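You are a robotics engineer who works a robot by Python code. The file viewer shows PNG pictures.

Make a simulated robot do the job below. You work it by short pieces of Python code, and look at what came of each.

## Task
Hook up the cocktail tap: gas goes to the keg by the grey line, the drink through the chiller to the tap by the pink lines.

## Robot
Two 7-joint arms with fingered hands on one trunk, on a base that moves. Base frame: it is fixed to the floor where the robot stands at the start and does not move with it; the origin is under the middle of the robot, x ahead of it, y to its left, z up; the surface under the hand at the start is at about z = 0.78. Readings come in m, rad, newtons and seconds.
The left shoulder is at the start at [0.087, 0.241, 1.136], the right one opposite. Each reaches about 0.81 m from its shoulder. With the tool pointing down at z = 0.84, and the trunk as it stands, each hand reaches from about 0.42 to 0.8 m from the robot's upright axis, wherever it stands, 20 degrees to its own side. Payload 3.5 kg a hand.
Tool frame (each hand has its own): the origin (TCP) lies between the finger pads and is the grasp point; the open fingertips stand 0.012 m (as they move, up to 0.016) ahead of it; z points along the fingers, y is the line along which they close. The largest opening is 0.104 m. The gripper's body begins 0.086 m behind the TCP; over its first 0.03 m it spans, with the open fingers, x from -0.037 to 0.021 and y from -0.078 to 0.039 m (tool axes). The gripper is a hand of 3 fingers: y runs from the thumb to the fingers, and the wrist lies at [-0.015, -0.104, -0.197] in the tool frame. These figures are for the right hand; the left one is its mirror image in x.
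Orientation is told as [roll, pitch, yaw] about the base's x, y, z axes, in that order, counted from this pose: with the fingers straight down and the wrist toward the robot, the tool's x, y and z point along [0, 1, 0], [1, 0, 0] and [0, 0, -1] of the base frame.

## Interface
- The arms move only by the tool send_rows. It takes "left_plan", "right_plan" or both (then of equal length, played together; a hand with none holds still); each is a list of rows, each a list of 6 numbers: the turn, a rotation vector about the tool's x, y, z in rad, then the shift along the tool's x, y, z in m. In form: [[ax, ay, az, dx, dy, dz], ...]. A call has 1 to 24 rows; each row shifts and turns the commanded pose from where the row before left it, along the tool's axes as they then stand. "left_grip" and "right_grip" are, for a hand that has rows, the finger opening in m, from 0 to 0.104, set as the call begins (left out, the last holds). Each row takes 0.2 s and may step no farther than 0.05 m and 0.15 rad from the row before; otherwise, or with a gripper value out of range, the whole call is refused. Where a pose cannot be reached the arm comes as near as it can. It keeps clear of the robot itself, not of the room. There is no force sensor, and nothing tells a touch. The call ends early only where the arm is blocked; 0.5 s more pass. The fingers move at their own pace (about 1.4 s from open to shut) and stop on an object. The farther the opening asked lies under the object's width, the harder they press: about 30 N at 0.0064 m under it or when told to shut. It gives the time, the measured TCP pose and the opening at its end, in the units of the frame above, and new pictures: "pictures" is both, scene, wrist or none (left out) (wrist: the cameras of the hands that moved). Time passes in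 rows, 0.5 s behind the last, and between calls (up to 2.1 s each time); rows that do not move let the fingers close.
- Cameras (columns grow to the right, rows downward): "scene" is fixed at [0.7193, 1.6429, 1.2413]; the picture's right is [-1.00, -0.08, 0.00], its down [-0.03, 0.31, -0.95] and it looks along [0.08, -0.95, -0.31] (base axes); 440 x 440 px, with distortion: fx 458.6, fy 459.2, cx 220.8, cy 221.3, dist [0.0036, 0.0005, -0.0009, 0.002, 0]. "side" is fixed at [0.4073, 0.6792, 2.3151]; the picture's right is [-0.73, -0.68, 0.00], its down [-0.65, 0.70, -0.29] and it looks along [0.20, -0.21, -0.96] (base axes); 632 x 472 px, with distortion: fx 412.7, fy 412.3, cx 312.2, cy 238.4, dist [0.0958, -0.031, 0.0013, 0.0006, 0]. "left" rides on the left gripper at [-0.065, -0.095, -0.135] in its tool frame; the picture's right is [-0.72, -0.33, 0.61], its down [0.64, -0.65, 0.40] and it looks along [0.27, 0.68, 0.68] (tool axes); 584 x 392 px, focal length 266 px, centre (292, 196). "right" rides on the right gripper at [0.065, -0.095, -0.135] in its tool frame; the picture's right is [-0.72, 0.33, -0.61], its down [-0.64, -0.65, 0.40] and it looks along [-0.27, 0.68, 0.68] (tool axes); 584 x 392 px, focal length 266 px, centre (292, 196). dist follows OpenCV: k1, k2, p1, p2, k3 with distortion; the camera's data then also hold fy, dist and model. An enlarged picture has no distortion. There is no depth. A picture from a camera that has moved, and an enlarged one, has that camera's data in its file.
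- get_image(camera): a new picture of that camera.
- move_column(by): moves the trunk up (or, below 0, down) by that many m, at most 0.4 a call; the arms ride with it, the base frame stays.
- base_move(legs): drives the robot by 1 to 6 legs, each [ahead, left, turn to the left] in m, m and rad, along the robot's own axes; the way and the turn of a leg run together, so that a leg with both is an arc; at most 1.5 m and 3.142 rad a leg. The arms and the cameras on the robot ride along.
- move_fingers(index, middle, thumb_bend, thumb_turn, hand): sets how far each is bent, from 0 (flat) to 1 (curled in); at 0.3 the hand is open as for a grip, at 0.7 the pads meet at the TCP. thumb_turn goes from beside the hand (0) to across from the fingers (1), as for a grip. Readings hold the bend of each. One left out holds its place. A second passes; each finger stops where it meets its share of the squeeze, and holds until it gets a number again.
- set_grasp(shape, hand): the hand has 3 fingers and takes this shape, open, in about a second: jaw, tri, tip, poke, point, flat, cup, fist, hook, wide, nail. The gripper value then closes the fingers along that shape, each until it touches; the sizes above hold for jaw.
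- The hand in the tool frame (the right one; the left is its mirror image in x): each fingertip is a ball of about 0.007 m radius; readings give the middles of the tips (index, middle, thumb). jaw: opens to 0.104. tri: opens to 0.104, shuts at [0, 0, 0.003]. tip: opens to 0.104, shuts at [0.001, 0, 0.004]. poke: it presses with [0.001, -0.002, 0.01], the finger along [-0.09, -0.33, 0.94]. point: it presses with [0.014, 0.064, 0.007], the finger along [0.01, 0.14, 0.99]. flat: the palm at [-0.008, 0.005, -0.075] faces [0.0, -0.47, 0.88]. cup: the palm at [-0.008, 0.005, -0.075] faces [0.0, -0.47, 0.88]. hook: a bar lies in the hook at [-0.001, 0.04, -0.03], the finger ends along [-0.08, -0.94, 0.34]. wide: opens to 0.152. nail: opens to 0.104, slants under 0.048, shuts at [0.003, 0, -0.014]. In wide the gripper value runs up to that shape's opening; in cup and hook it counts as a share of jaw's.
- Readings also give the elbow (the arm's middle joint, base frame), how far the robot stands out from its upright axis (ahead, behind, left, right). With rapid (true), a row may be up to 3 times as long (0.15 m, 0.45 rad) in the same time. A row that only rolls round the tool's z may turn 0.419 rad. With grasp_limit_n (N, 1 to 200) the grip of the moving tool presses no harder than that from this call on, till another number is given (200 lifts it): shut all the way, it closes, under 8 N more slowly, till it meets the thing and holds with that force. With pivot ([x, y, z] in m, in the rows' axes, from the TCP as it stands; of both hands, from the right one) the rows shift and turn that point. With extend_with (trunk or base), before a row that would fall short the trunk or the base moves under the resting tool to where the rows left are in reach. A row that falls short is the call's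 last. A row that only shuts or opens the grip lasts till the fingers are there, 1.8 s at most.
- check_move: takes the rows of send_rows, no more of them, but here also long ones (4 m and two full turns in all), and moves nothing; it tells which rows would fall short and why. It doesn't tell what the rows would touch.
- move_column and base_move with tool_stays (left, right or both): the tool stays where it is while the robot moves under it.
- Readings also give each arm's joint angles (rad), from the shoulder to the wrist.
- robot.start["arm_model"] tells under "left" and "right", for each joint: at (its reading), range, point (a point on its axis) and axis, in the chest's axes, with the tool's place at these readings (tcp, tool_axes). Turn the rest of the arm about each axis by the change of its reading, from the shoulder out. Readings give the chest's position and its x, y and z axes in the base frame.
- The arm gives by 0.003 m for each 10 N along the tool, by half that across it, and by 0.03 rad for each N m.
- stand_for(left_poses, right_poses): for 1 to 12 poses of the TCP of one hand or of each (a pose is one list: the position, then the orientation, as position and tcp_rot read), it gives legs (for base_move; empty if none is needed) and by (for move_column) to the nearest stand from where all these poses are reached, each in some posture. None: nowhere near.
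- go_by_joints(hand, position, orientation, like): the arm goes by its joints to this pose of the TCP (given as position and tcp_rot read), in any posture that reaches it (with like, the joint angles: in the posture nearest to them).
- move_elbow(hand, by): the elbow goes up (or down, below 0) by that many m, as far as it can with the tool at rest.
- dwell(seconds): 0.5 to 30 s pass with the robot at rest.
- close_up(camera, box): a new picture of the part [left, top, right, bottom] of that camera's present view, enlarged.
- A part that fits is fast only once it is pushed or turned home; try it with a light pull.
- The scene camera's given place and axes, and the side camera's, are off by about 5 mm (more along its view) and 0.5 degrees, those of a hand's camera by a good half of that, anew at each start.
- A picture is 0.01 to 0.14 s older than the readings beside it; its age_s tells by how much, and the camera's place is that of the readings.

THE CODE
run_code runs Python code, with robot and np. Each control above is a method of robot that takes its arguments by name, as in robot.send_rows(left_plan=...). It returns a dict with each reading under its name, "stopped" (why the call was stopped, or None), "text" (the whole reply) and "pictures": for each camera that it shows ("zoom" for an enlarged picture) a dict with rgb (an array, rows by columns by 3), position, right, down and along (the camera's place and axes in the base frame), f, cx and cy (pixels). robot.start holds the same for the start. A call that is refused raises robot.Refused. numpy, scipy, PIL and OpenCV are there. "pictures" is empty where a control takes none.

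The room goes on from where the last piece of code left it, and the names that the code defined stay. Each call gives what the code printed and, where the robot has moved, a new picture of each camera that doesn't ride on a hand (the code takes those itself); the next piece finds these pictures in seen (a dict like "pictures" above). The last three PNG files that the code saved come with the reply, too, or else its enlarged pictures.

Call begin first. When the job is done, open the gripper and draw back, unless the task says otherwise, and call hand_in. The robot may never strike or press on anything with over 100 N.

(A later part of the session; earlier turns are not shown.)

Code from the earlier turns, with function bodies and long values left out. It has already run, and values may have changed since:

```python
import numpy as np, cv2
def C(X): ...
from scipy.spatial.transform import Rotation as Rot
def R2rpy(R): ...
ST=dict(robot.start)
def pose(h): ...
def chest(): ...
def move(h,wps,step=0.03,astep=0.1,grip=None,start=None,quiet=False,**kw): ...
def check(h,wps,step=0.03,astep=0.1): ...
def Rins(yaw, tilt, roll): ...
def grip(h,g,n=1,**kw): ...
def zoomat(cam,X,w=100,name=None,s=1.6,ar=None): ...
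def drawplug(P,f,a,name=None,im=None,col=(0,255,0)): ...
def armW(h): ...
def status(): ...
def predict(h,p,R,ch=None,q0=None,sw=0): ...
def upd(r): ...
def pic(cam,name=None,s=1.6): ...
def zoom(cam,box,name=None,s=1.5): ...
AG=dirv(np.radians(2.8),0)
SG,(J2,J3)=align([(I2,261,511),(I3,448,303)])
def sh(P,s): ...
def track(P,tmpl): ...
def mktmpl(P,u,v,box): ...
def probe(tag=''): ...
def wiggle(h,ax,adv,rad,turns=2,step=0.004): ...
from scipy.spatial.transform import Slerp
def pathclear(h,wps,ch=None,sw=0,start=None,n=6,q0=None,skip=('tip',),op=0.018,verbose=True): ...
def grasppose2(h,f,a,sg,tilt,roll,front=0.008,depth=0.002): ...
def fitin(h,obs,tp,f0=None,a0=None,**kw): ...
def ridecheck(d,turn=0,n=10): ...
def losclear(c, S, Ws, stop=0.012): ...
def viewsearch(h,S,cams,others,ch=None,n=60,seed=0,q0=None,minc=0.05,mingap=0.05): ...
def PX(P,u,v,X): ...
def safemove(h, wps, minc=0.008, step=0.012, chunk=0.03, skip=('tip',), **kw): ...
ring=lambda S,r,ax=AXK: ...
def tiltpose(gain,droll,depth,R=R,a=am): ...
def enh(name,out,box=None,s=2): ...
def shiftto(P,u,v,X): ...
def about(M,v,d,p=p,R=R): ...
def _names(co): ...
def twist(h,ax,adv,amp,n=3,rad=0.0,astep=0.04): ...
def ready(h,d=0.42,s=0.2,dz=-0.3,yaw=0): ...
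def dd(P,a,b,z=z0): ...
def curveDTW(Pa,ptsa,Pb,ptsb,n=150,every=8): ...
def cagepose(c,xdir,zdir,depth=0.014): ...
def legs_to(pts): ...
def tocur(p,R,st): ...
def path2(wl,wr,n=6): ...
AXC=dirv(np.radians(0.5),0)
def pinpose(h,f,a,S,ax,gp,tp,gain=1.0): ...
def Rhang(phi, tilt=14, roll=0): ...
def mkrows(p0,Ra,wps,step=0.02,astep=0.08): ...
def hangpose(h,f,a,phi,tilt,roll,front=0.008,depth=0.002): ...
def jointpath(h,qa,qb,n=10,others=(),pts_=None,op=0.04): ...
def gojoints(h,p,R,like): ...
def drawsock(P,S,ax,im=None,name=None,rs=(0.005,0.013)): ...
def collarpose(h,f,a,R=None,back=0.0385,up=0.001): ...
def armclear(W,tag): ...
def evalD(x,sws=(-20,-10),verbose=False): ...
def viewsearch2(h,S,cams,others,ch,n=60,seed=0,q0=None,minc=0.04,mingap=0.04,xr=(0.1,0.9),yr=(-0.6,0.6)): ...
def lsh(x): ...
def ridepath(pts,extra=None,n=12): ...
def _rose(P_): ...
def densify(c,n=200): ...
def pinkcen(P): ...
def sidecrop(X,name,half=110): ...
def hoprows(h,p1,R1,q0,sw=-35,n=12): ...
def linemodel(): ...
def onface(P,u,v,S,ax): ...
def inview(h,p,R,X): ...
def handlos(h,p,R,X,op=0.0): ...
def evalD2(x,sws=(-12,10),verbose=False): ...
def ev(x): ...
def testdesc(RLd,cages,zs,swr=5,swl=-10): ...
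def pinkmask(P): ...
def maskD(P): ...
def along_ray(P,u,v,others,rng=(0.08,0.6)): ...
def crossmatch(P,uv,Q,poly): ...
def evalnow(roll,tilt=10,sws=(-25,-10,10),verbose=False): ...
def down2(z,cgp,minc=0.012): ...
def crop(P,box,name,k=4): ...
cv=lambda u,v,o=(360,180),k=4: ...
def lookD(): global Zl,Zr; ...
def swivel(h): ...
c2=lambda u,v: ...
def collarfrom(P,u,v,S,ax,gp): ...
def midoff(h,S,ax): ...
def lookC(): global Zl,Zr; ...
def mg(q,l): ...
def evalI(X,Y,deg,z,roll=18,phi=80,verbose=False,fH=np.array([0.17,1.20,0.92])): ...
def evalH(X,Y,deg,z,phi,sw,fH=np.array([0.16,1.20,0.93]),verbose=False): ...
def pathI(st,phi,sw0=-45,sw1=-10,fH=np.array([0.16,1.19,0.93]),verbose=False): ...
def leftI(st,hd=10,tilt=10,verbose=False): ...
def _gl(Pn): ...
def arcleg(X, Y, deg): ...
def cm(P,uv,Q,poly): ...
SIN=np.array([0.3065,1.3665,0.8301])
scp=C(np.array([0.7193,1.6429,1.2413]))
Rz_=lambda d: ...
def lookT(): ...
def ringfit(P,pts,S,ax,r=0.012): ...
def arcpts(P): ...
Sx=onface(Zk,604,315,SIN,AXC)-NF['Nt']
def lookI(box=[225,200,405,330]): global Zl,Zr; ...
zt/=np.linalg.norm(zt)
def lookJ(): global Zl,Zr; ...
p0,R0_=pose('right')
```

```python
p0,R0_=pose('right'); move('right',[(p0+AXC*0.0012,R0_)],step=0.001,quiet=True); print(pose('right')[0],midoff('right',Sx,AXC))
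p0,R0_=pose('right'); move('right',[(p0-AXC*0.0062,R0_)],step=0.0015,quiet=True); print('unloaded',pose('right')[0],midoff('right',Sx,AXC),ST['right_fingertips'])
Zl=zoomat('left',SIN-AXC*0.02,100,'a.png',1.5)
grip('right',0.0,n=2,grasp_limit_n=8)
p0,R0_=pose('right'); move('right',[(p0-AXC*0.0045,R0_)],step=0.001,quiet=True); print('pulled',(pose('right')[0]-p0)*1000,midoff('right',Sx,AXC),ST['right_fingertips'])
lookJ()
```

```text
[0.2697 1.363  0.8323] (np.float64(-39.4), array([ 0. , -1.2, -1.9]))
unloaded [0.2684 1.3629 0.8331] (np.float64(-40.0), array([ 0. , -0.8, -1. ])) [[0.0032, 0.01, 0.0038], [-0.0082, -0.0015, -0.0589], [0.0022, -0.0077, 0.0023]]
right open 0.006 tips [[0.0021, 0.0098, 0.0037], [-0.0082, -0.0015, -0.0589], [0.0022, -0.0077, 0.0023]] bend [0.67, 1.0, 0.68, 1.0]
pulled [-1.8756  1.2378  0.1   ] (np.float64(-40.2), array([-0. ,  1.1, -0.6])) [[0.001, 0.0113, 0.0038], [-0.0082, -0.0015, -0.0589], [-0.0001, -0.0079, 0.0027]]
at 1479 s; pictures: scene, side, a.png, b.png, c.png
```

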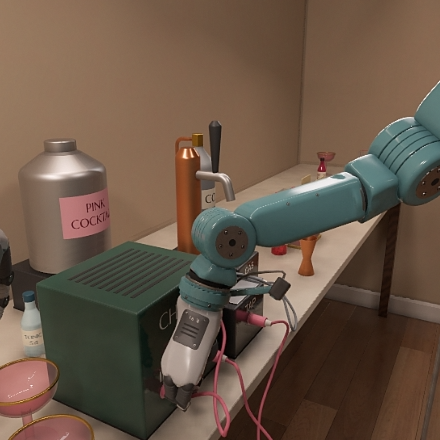

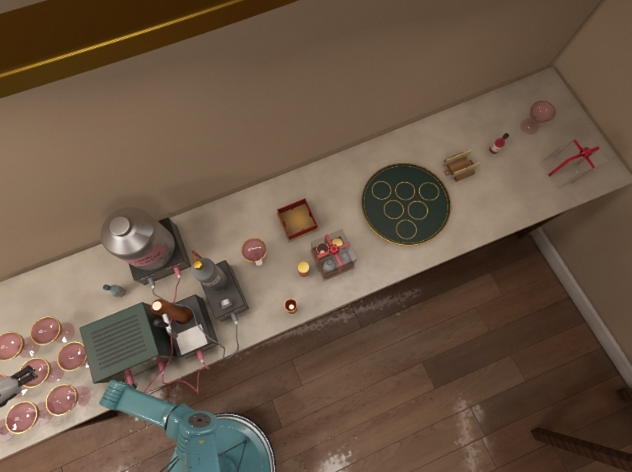

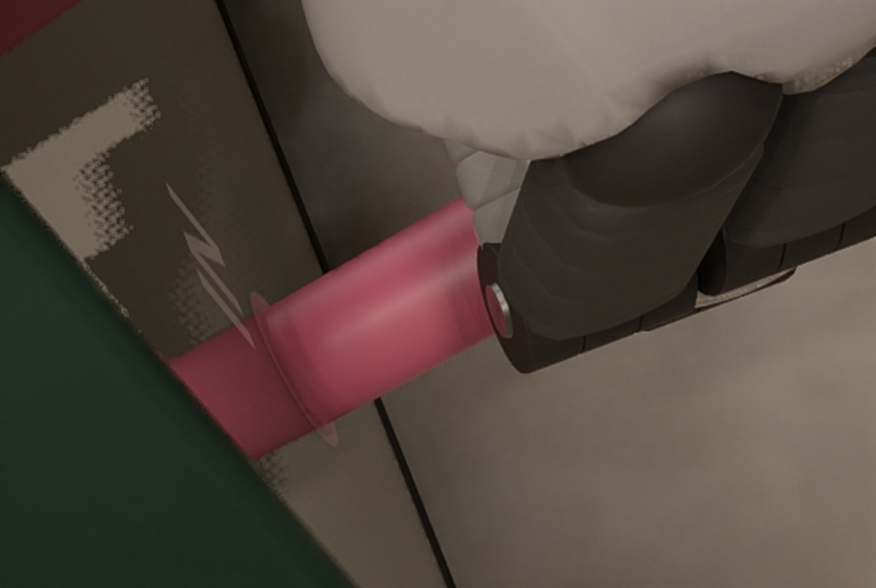

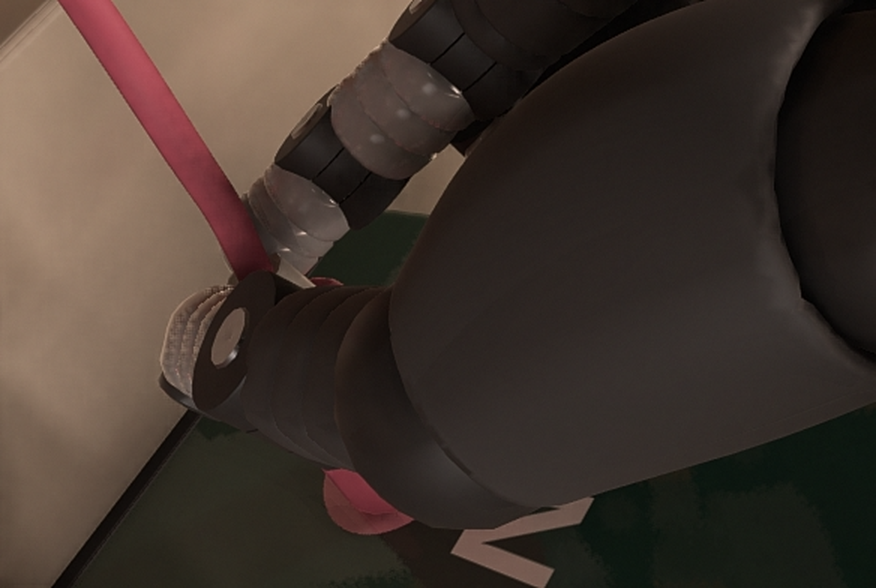

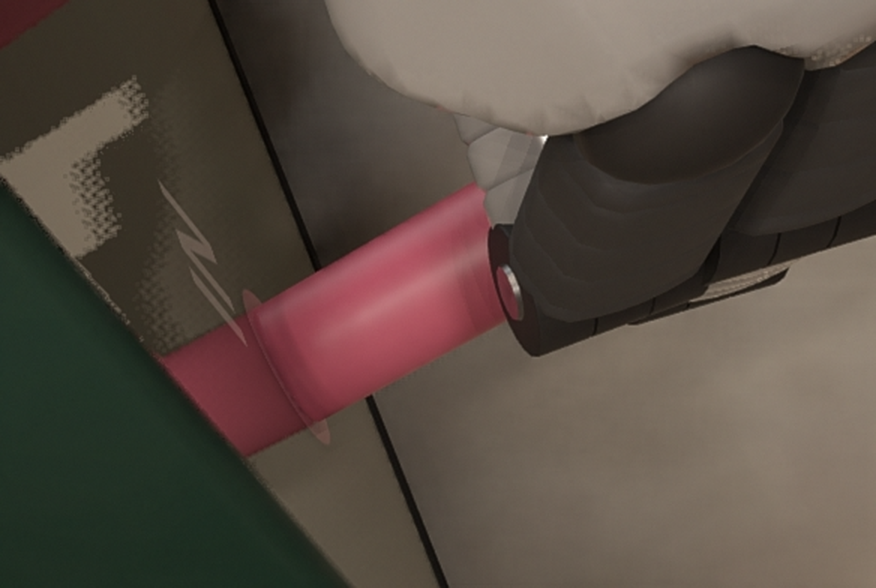

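```python
p0,R0_=pose('right'); move('right',[(p0+AXC*0.0025,R0_)],step=0.001,quiet=True)
grip('right',0.028,n=3)
p0,R0_=pose('right')
move('right',[(p0-zt*0.025+[-0.004,0,0],R0_),(p0+[-0.03,0.005,0.08],R0_),(np.array([0.19,1.30,0.99]),R0_)],step=0.01); status()
Zl=zoomat('left',SIN+[-0.02,-0.04,0],200,'a.png',1.5); pic('scene','b.png'); pic('right','c.png');
```

```text
right open 0.0278 tips [[-0.0003, 0.021, 0.0043], [-0.0082, -0.003, -0.0479], [0.0001, -0.0218, 0.0029]] bend [0.58, 0.93, 0.59, 1.0]
right at [0.1904 1.2973 0.9898] err mm [-0.4  2.7  0.2] rot err 0.23 open 0.0278 q [ 0.48  0.37 -0.91  2.    0.62 -1.55 -0.61]
L [(0.1101, 'glasses', 'finger'), (0.1225, 'chiller', 'finger')] R [(0.0977, 'chiller', 'finger'), (0.1641, 'handle', 'flange')] arms gap 0.231
at 1486 s; pictures: scene, side, a.png, b.png, c.png
```

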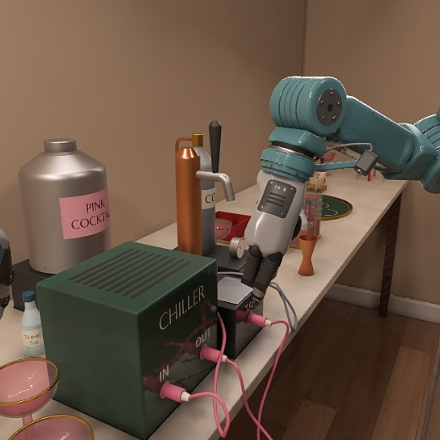

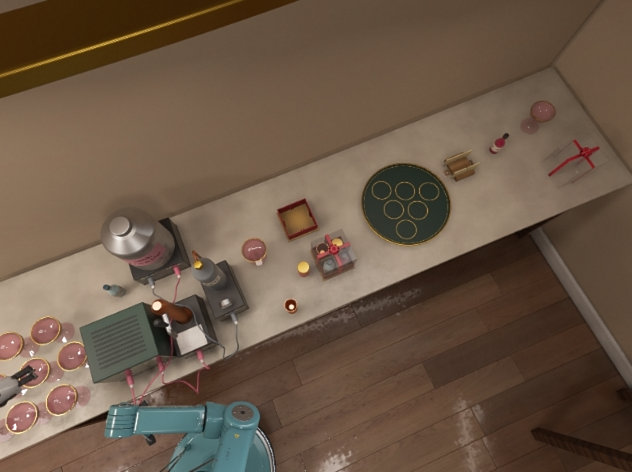

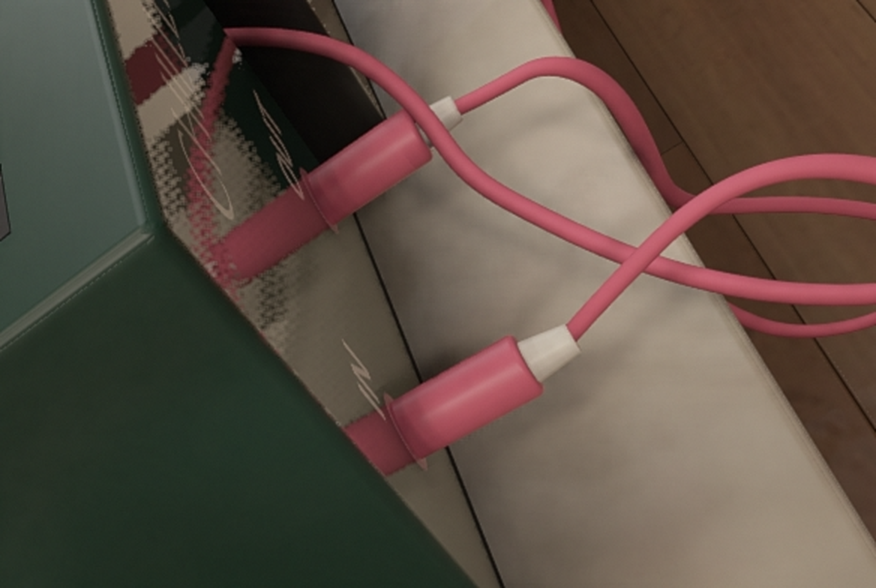

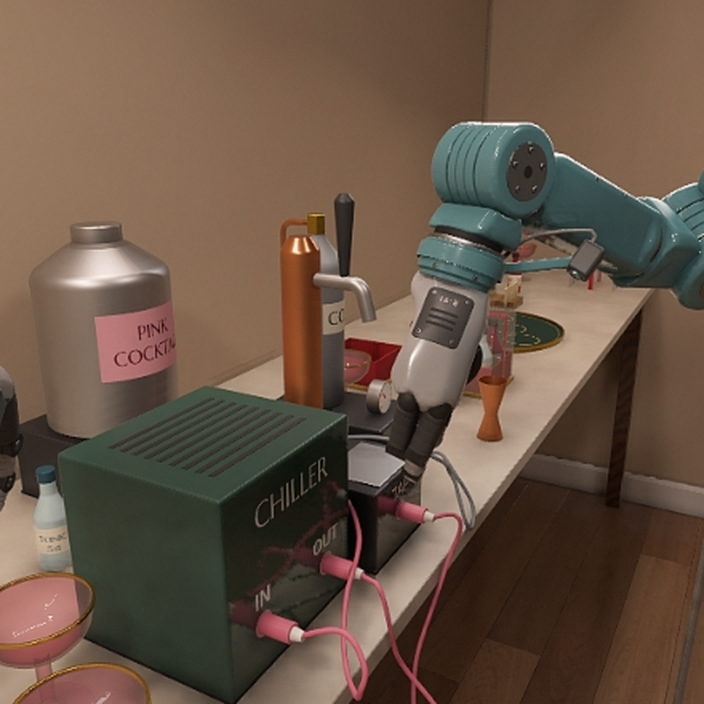

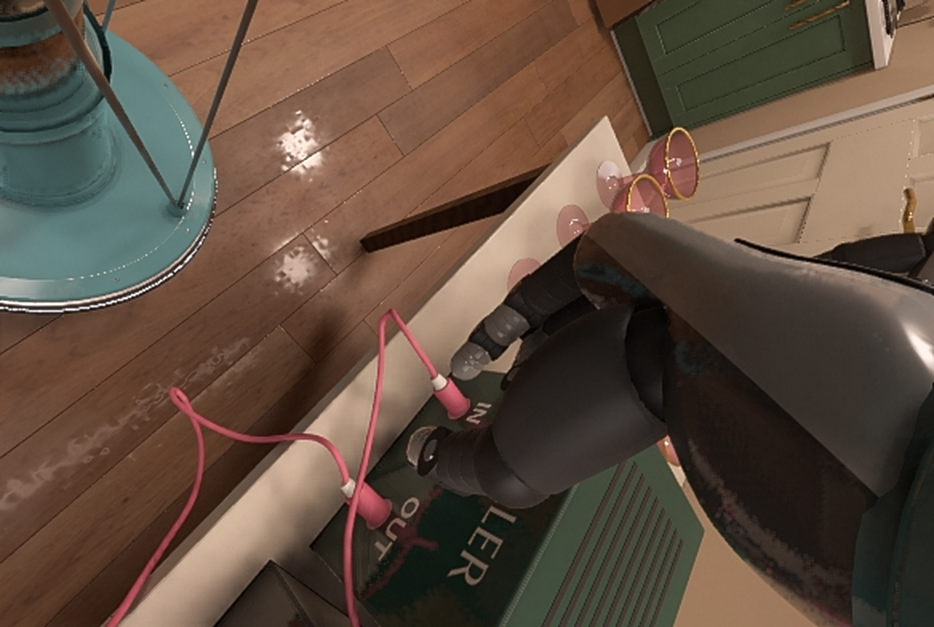

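```python
print(SG if 'SG' in globals() else None, AG if 'AG' in globals() else None)
SGAS=np.array([0.36,0.983,0.83]); RGs=Rins(90,18,15)
wp=[(np.array([0.19,1.12,0.99]),RGs),(np.array([0.22,0.985,0.98]),RGs),(np.array([0.30,0.985,0.92]),RGs)]
oo=pathclear('right',wp+[(np.array([0.321,0.985,0.834]),RGs)],sw=-35,skip=()); t=check('right',wp+[(np.array([0.321,0.985,0.834]),RGs)])
if 'every row' in t and min(x[0][0] for x in oo[:3])>0.025: move('right',wp,step=0.02,astep=0.06)
status(); print(swivel('right'))
Pr=pic('right','a.png'); Zr=zoomat('right',SGAS-[0.02,0,0],120,'b.png',1.5); Zs=zoomat('side',SGAS+[-0.03,0.05,0],106,'c.png',1.4)
```

```text
[0.3612 0.9841 0.8307] [0.9988 0.0488 0.    ]
[0.19 1.12 0.99] (0.0966, 'chiller', 'tip') ikerr 0.0 q [ 0.07  0.8  -0.38  2.19  0.89 -1.33 -0.96]
[0.22  0.985 0.98 ] (0.0945, 'handle', 'finger') ikerr 0.0 q [-0.08  0.8   0.06  1.9   1.13 -1.38 -1.47]
[0.3   0.985 0.92 ] (0.0567, 'gasbase', 'tip') ikerr 0.0 q [ 0.29  0.74 -0.29  1.43  1.15 -1.21 -1.62]
[0.321 0.985 0.834] (0.0212, 'gasbase', 'tip') ikerr 0.0 q [ 0.45  0.6  -0.46  0.96  1.21 -1.01 -1.89]
every row is in reach
right fingertips at the last pose, as now bent (base frame): [[0.705, 0.785, 0.824], [0.694, 0.778, 0.88], [0.688, 0.748, 0.836]]
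right at [0.2979 0.9873 0.9209] err mm [ 2.1 -2.3 -0.9] rot err 0.48 open 0.0278 q [ 0.37  0.88 -0.55  1.43  1.3  -1.06 -1.55]
L [(0.1106, 'glasses', 'finger'), (0.1235, 'chiller', 'finger')] R [(0.0603, 'gasbase', 'finger'), (0.0609, 'tapbase', 'finger')] arms gap 0.371
(np.float64(0.004778215637216425), -18)
at 1491 s; pictures: scene, side, a.png, b.png, c.png
```

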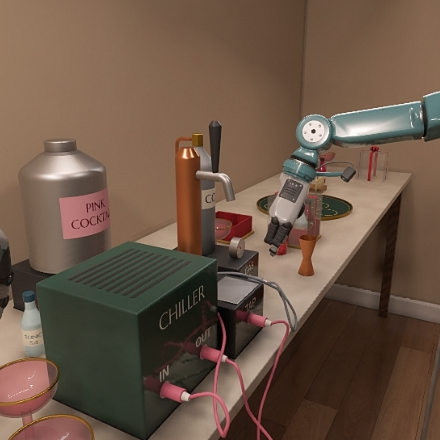

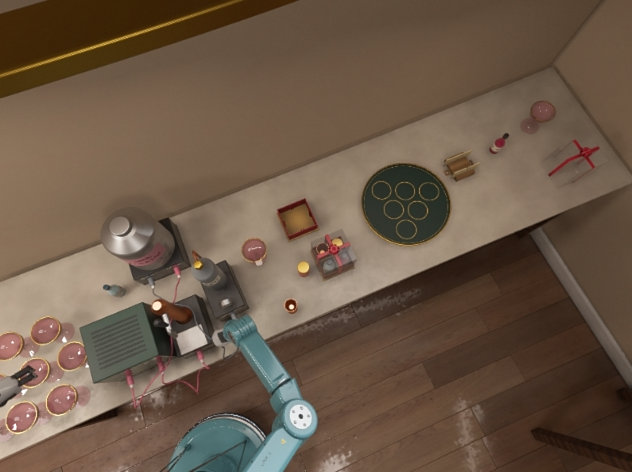

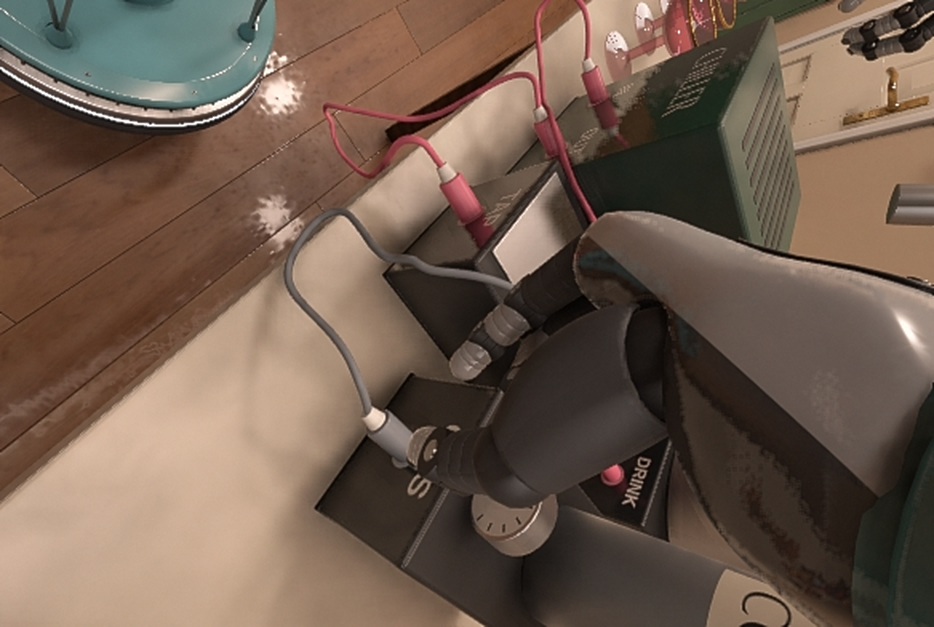

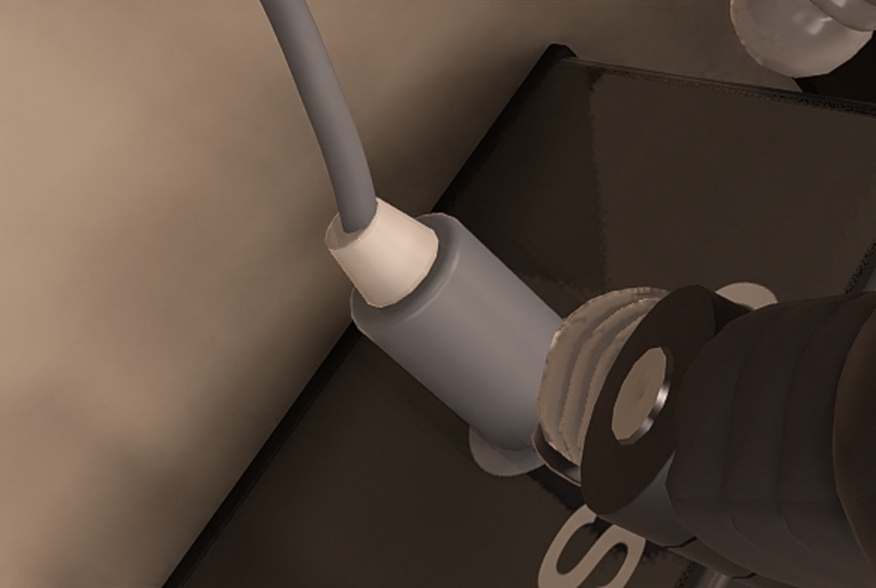

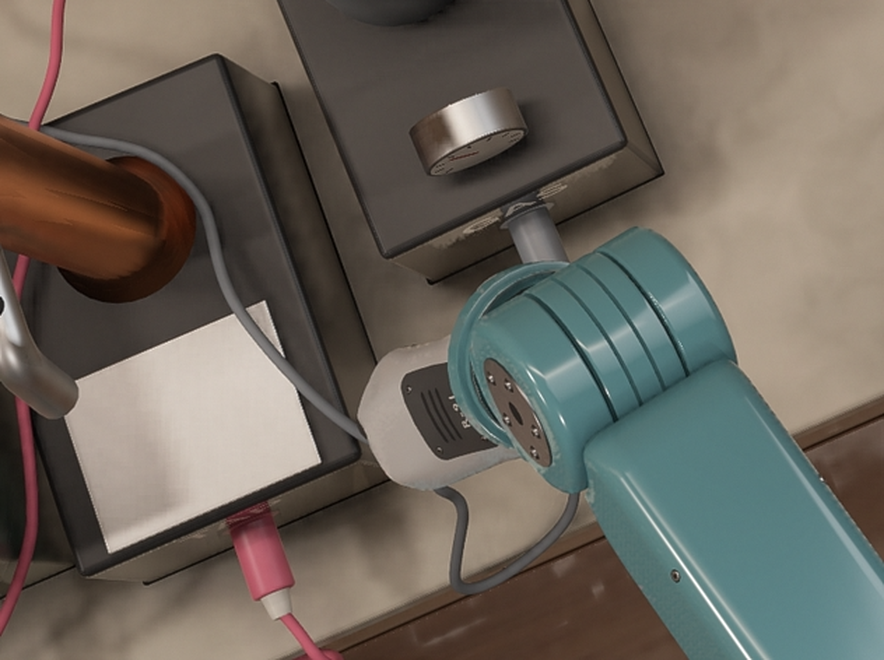

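```python
f2,a2=collarfrom(Zr,352,224,SG,AG,0.0); print(f2,a2)
obs=[(Zr,-0.040,352,224),(Zr,'b',465,227),(Zr,'b',558,316),(Zr,'b',358,332),(Zr,'b',465,421)]
im=drawplug(Zr,f2,a2); drawsock(Zr,SG,AG,im,'a.png',rs=(0.0045,0.012))
Rg=Rz_(2.8)@Rins(90,15,15)
pc,Rg=collarpose('right',f2,a2,Rg,up=0.0); ztg=Rg@np.array([0,0,1.]); ztg[0]=0; ztg/=np.linalg.norm(ztg); print(pc)
ok=safemove('right',[(pc-ztg*0.03,Rg),(pc,Rg)],step=0.008,minc=0.012)
Zr=zoom('right',[240,190,400,310],'b.png',1.5); print(midoff('right',SG,AG))
```

```text
[0.3612 0.9838 0.8309] [ 0.9966  0.0777 -0.0276]
[0.3217 0.9821 0.8352]
[0.3061 0.9859 0.9008] [(0.0423, 'gasbase', 'finger'), (0.0499, 'tapbase', 'finger')] sw -22 open 0.0278
[0.3131 0.9893 0.8817] [(0.0299, 'gasbase', 'finger'), (0.0362, 'tapbase', 'finger')] sw -26 open 0.0278
[0.3231 0.9915 0.8648] [(0.0198, 'gasbase', 'finger'), (0.0264, 'tapbase', 'finger')] sw -26 open 0.0278
[0.3222 0.9862 0.8502] [(0.0209, 'gasbase', 'finger'), (0.0288, 'tapbase', 'finger')] sw -30 open 0.0278
[0.3218 0.9828 0.835 ] [(0.0216, 'gasbase', 'finger'), (0.029, 'tapbase', 'finger')] sw -32 open 0.0278
(np.float64(-38.4), array([ 0. , -0.6,  1.1]))
at 1496 s; pictures: scene, side, a.png, b.png
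```

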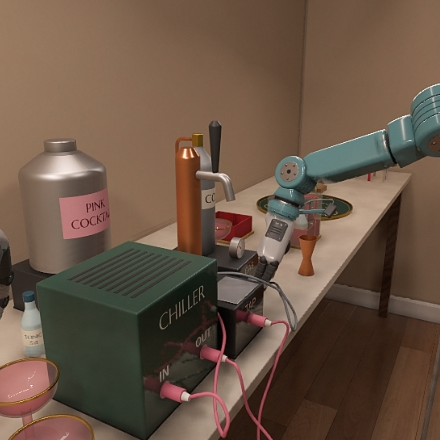

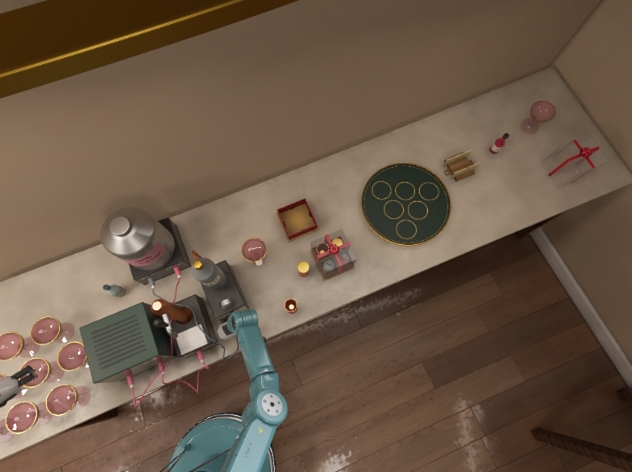

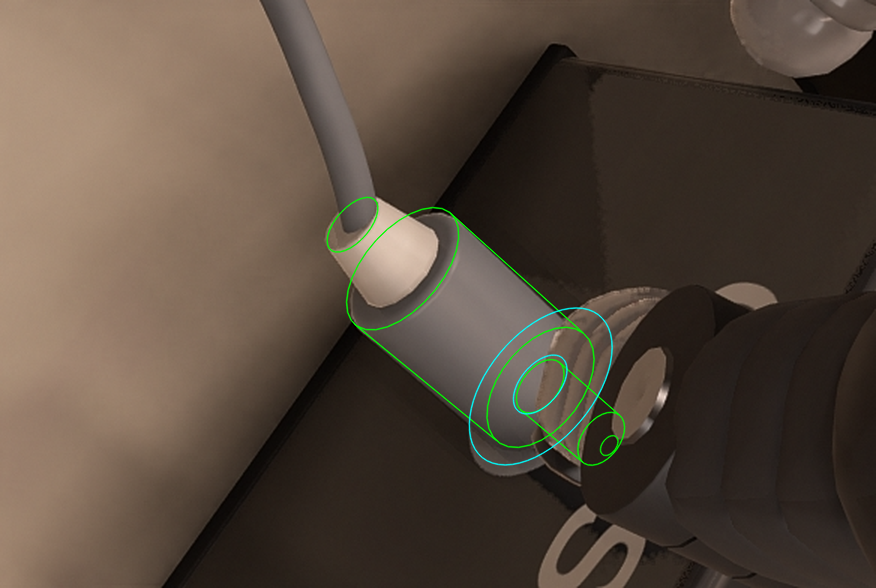

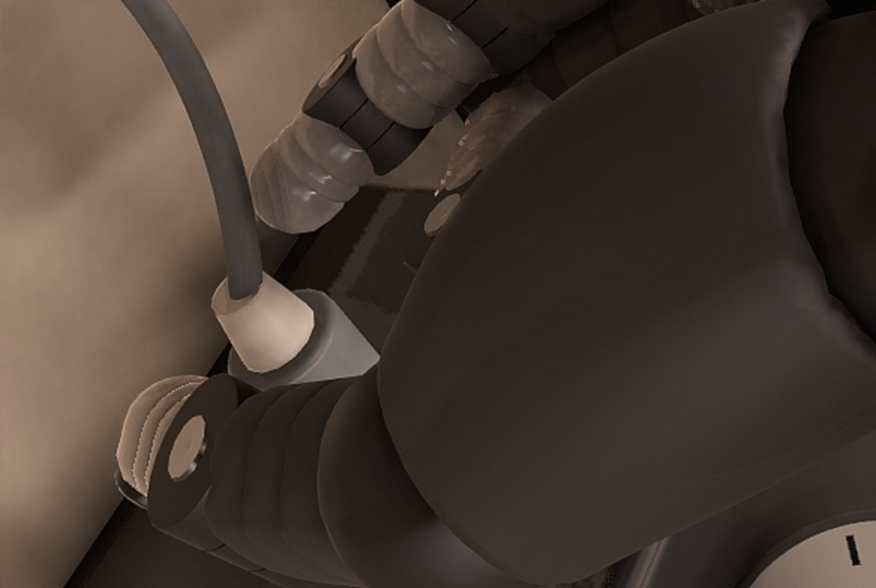

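```python
grip('right',0.0,n=6,grasp_limit_n=8); print(pose('right')[0],midoff('right',SG,AG))
Za=zoom('right',[240,220,400,340],'a.png',1.5)
p0,R0_=pose('right'); move('right',[(p0-AG*0.004,R0_)],step=0.001,quiet=True); print('pulled',(pose('right')[0]-p0)*1000,midoff('right',SG,AG),ST['right_fingertips'])
Zb=zoom('right',[240,220,400,340],'b.png',1.5); zoomat('side',SG,106,'c.png',1.4)
p1_,R0_=pose('right'); move('right',[(p1_+AG*0.004,R0_)],step=0.001,quiet=True); print(pose('right')[0])
```

```text
right open 0.0009 tips [[0.0011, 0.0091, 0.005], [-0.0086, -0.0035, -0.0573], [0.0001, -0.0093, 0.0031]] bend [0.67, 0.99, 0.69, 1.0]
[0.3209 0.9837 0.8345] (np.float64(-39.8), array([-0. ,  0.5, -0.1]))
pulled [ 0.5173 -1.6317  0.8   ] (np.float64(-39.2), array([ 0.1, -1. ,  1. ])) [[0.0011, 0.0091, 0.005], [-0.0086, -0.0018, -0.0595], [-0.0003, -0.0092, 0.0026]]
[0.3216 0.9811 0.8366]
at 1500 s; pictures: scene, side, a.png, b.png, c.png
```

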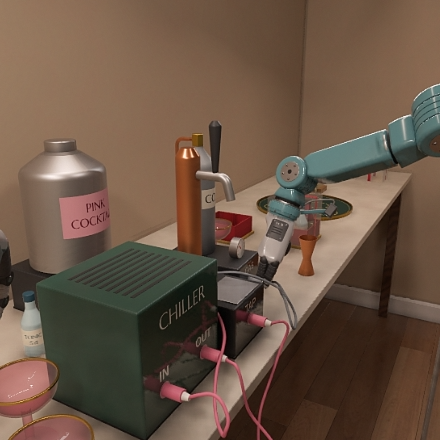

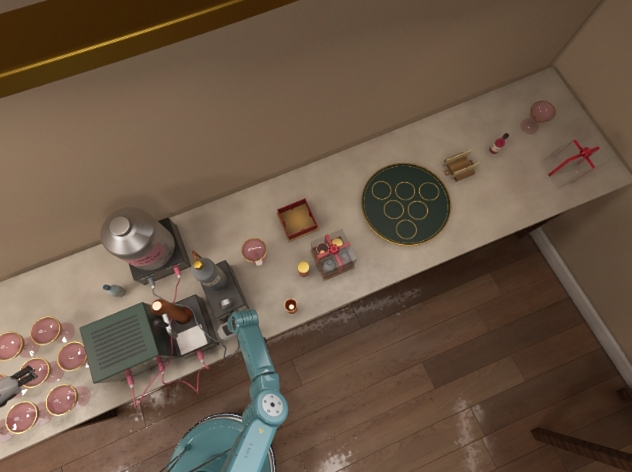

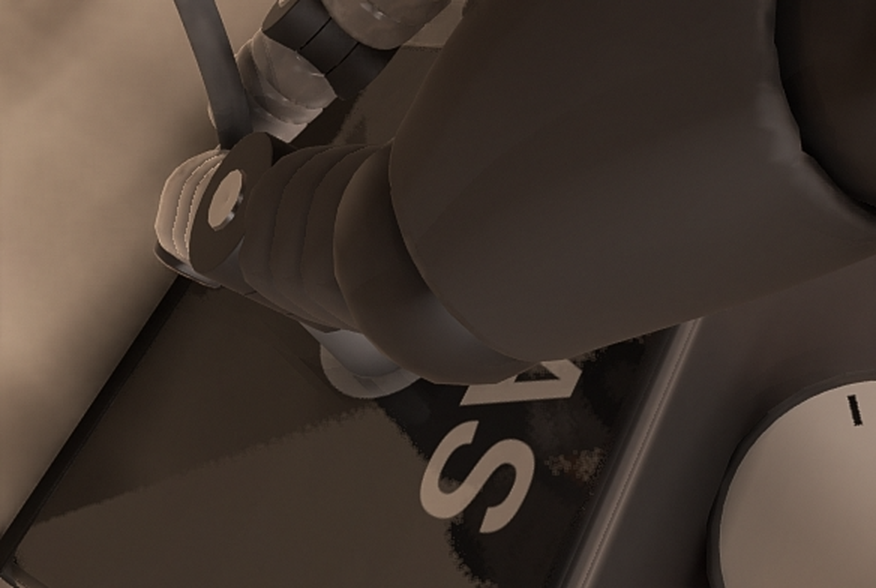

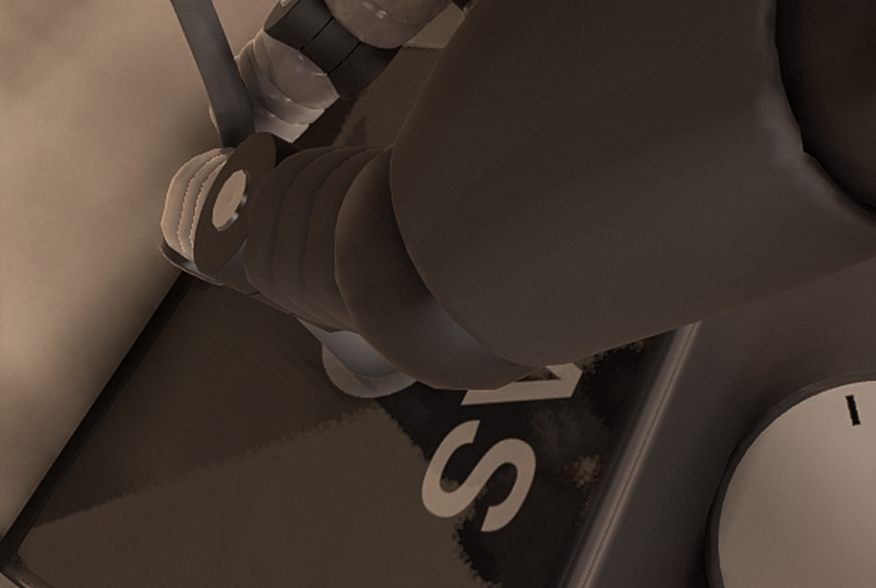

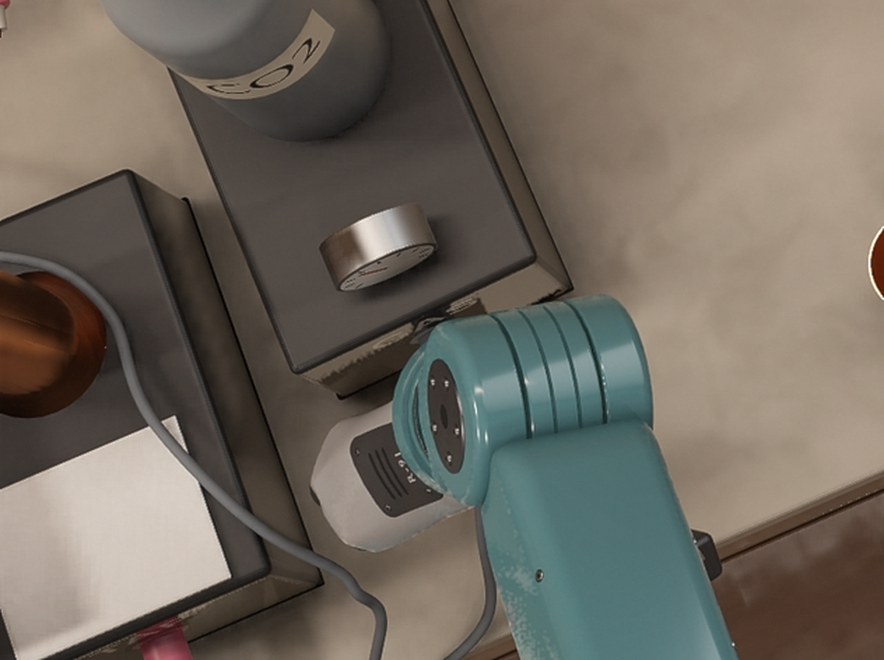

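```python
grip('right',0.028,n=3)
p0,R0_=pose('right')
ok=safemove('right',[(p0-ztg*0.03+[-0.003,0,0],R0_),(np.array([0.295,0.985,0.93]),R0_)],step=0.01,minc=0.012,chunk=0.05)
wp=[(np.array([0.20,0.92,1.02]),R0_),(np.array([0.08,0.82,1.05]),Rz_(-35)@R0_)]
oo=pathclear('right',wp,sw=-25,skip=()); t=check('right',wp)
if 'every row' in t and min(x[0][0] for x in oo)>0.03: move('right',wp,step=0.025,astep=0.08)
upd(robot.set_grasp(shape='jaw',hand='right'))
tgt=np.array([0.59,1.165,0.83]); cams=[(x,y,z) for x in (0.38,0.43) for y in (1.42,1.5) for z in (1.26,1.32)]
good=[c for c in cams if min(losclear(np.array(c),np.array(s),[armW('right')[0]])[1] for s in ((0.585,1.116,0.835),(0.585,1.212,0.835)))>0.003]; print(good)
outK=viewsearch2('left',tgt,good,[armW('right')[0]],chest(),n=40,q0=ST['left_joint angles'],minc=0.08,mingap=0.06,xr=(0.2,0.8),yr=(-0.4,0.4))
outK=[o for o in outK if handlos('left',o[2],o[3],tgt,op=0.034)>0.03]
for k,o in enumerate(outK[:6]): print(k,round(o[0],2),o[1],o[2].round(3),np.degrees(R2rpy(o[3])).round(0),o[4].round(2),o[5])
```

```text
right open 0.0291 tips [[0.0003, 0.0213, 0.0039], [-0.0087, -0.0039, -0.0471], [-0.0001, -0.0222, 0.0035]] bend [0.59, 0.93, 0.59, 1.0]
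[0.3175 0.9862 0.8647] [(0.0256, 'gasbase', 'finger'), (0.0314, 'tapbase', 'finger')] sw -28 open 0.0291
[0.3073 0.9883 0.896 ] [(0.0395, 'gasbase', 'finger'), (0.045, 'tapbase', 'finger')] sw -24 open 0.0291
[0.2945 0.9847 0.9306] [(0.0678, 'gauge', 'finger'), (0.0687, 'tapbase', 'finger')] sw -22 open 0.0291
[0.2  0.92 1.02] (0.0847, 'gauge', 'tip') ikerr 0.0 q [-0.19  0.99  0.23  1.85  1.38 -1.43 -1.58]
[0.08 0.82 1.05] (0.198, 'handle', 'finger') ikerr 0.0 q [-0.77  0.74  0.95  2.03  1.35 -1.42 -1.31]
every row is in reach
right fingertips at the last pose, as now bent (base frame): [[0.427, 0.725, 1.041], [0.415, 0.723, 1.098], [0.392, 0.702, 1.054]]
right at [0.0784 0.8207 1.0509] err mm [ 1.6 -0.7 -0.9] rot err 0.47 open 0.0291 q [ 0.4   2.07 -1.31  2.04  2.51 -0.27 -1.83]
[(0.38, 1.42, 1.26), (0.38, 1.42, 1.32), (0.38, 1.5, 1.26), (0.38, 1.5, 1.32), (0.43, 1.42, 1.26), (0.43, 1.42, 1.32), (0.43, 1.5, 1.26), (0.43, 1.5, 1.32)]
{'reach': 115, 'hand': 0, 'ik': 42, 'arm': 0, 'lim': 8}
0 1.57 [0.38 1.5  1.26] [0.47  1.35  1.231] [  51.   -2. -116.] [ 1.4   0.27 -1.22  1.01  1.97 -0.86 -1.92] (0.1957, 'tower', 'finger')
1 1.62 [0.38 1.5  1.26] [0.48  1.362 1.211] [  42.   -5. -108.] [ 1.42  0.2  -1.23  0.86  1.92 -0.93 -1.77] (0.1992, 'tower', 'finger')
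2 1.69 [0.38 1.5  1.26] [0.472 1.358 1.207] [  33.  -13. -107.] [ 1.45  0.13 -1.23  0.65  2.1  -1.04 -1.79] (0.1946, 'tower', 'finger')
3 1.69 [0.38 1.5  1.26] [0.433 1.336 1.218] [  50.    4. -130.] [ 1.4   0.25 -1.22  1.02  2.   -1.03 -2.1 ] (0.1753, 'handle2', 'finger')
4 1.7 [0.38 1.5  1.26] [0.526 1.421 1.197] [ 31. -11. -78.] [ 1.42  0.22 -1.22  0.8   1.65 -0.77 -1.18] (0.2187, 'chiller', 'tip')
5 1.72 [0.38 1.5  1.32] [0.447 1.343 1.272] [  40.   -7. -120.] [ 1.54  0.16 -1.21  0.77  2.11 -1.17 -1.88] (0.2077, 'handle2', 'finger')
at 1510 s; pictures: scene, side
```

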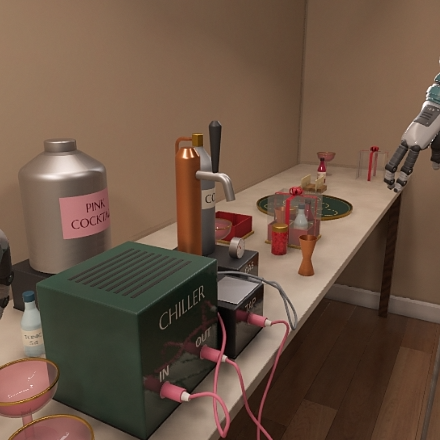

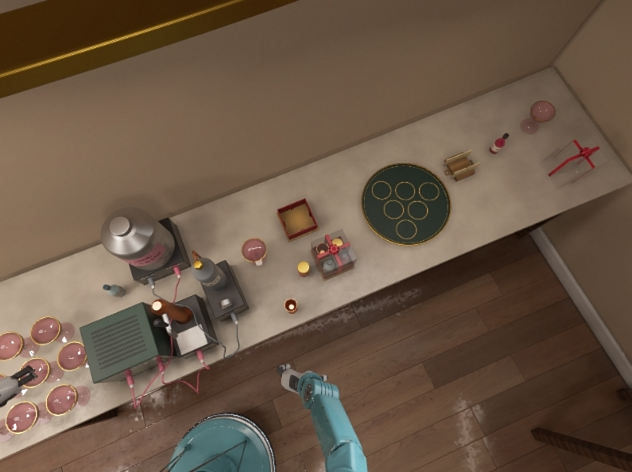

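```python
o=outK[1]; pL,RL_=pose('left')
wl=[(np.array([0.42,1.47,1.15]),Slerp([0,1],Rot.from_matrix([RL_,o[3]]))(0.5).as_matrix()),(o[2],o[3])]
for p_,R_ in wl:
    for sw in (-15,10,30):
        q,err,W,tag=predict('left',p_,R_,None,None,sw); print(p_.round(2),sw,round(err,3),(np.linalg.norm(W[:,:3]-scp,axis=1)-W[:,3]).min().round(3))
oo=pathclear('left',wl,sw=10,skip=()); t=check('left',wl)
if 'every row' in t and min(x[0][0] for x in oo)>0.06: move('left',wl,step=0.02,astep=0.06)
status()
Zl=zoomat('left',tgt+[-0.01,0,0],110,'a.png',1.5); Zs=zoomat('side',np.array([0.45,1.12,0.83]),150,'b.png',1.4); Zs2=zoomat('side',np.array([0.30,1.17,0.83]),150,'c.png',1.4)
```

```text
[0.42 1.47 1.15] -15 0.0 0.084
[0.42 1.47 1.15] 10 0.0 0.121
[0.42 1.47 1.15] 30 0.0 0.159
[0.48 1.36 1.21] -15 0.0 0.169
[0.48 1.36 1.21] 10 0.0 0.18
[0.48 1.36 1.21] 30 0.032 0.192
[0.42 1.47 1.15] (0.1197, 'chiller', 'finger') ikerr 0.0 q [ 1.6   0.61 -1.79  1.37  2.13 -0.55 -1.25]
[0.48  1.362 1.211] (0.1797, 'chiller', 'tip') ikerr 0.0 q [ 1.64  0.22 -1.75  0.86  2.52 -0.75 -1.95]
every row is in reach
left fingertips at the last pose, as now bent (base frame): [[0.98, 1.027, 1.205], [0.99, 1.019, 1.217], [1.017, 1.061, 1.206]]
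left at [0.4779 1.3625 1.2117] err mm [ 2.5 -0.2 -1.1] rot err 0.28 open 0.0341 q [ 1.57  0.23 -1.62  0.86  2.36 -0.77 -1.9 ]
L [(0.1992, 'tower', 'finger'), (0.2092, 'handle2', 'finger')] R [(0.246, 'jigger', 'finger'), (0.2935, 'counter', 'finger')] arms gap 0.371
at 1514 s; pictures: scene, side, a.png, b.png, c.png
```

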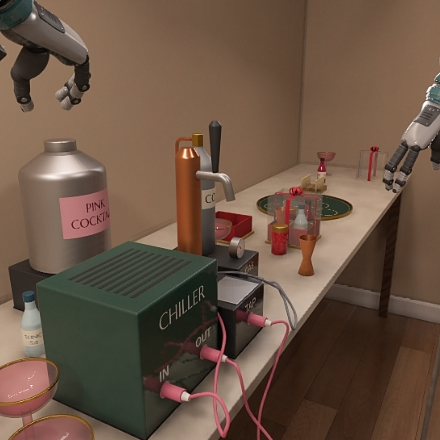

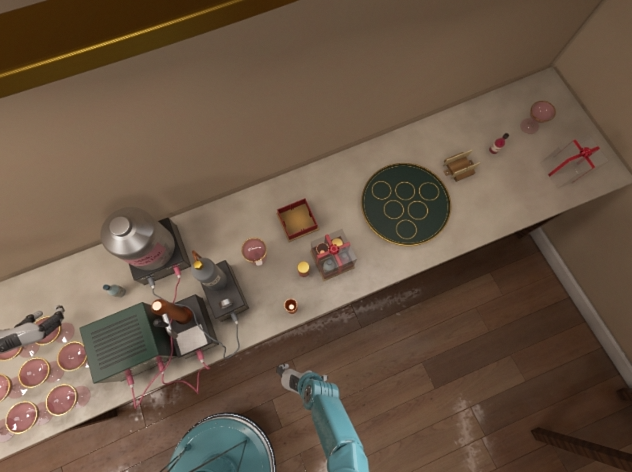

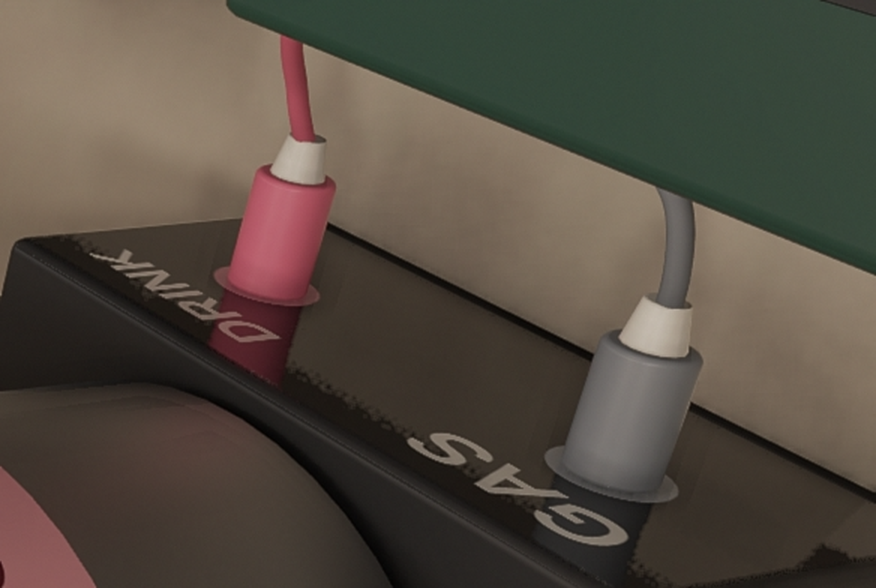

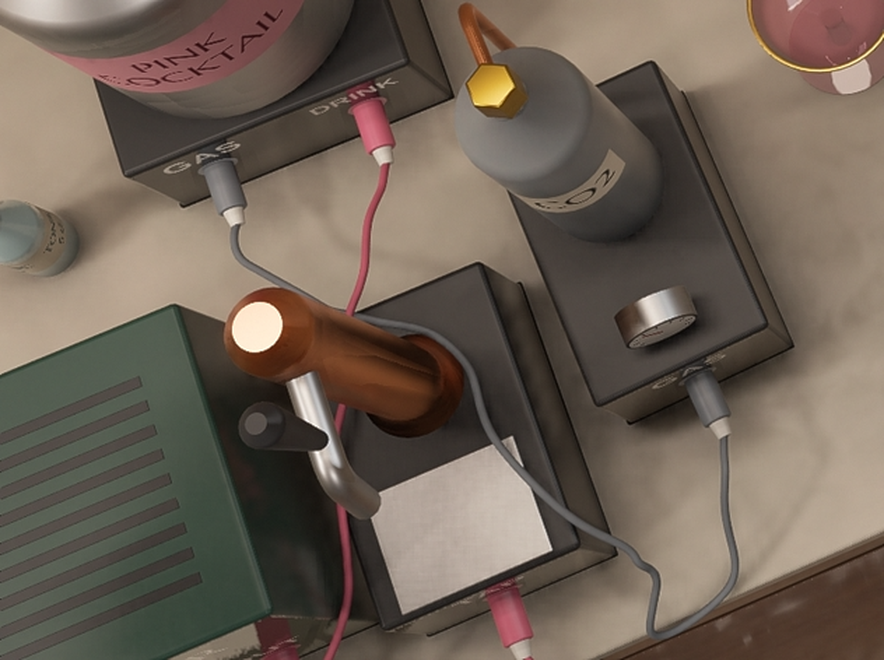

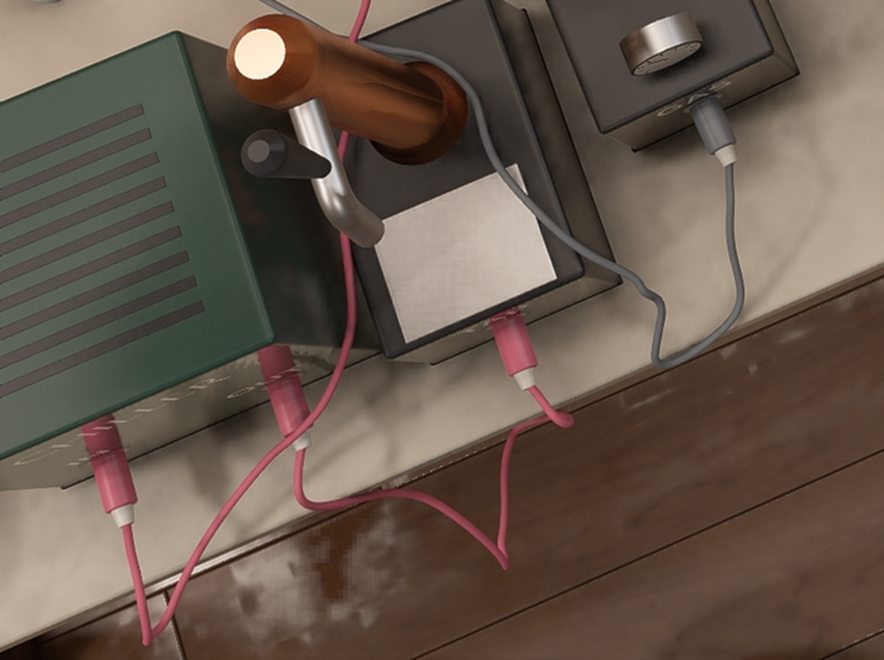

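```python
pL,RL_=pose('left'); RL2=Rz_(-12)@RL_
wl=[(np.array([0.30,1.31,1.24]),RL2)]
oo=pathclear('left',wl,sw=0,skip=()); t=check('left',wl)
if 'every row' in t and min(x[0][0] for x in oo)>0.06: move('left',wl,step=0.02,astep=0.06)
print(C(pic('left')['position']))
zoomat('left',np.array([0.28,1.13,0.83]),100,'a.png',1.4); zoomat('left',SG-[0.01,0,0],100,'b.png',1.4); pic('left','c.png'); status()
```

```text
[0.3  1.31 1.24] (0.1601, 'handle2', 'finger') ikerr 0.0 q [ 1.6   0.51 -1.57  1.76  1.88 -0.61 -1.29]
every row is in reach
left fingertips at the last pose, as now bent (base frame): [[0.793, 1.057, 1.234], [0.801, 1.047, 1.245], [0.836, 1.083, 1.234]]
left at [0.3014 1.3096 1.2376] err mm [-1.4  0.4  2.4] rot err 0.09 open 0.0341 q [ 1.79  0.49 -1.82  1.76  2.16 -0.44 -1.46]
[0.2299 1.4646 1.2843]
L [(0.1618, 'handle2', 'finger'), (0.1986, 'tower', 'finger')] R [(0.2463, 'jigger', 'finger'), (0.2936, 'counter', 'finger')] arms gap 0.357
at 1516 s; pictures: scene, side, a.png, b.png, c.png
```

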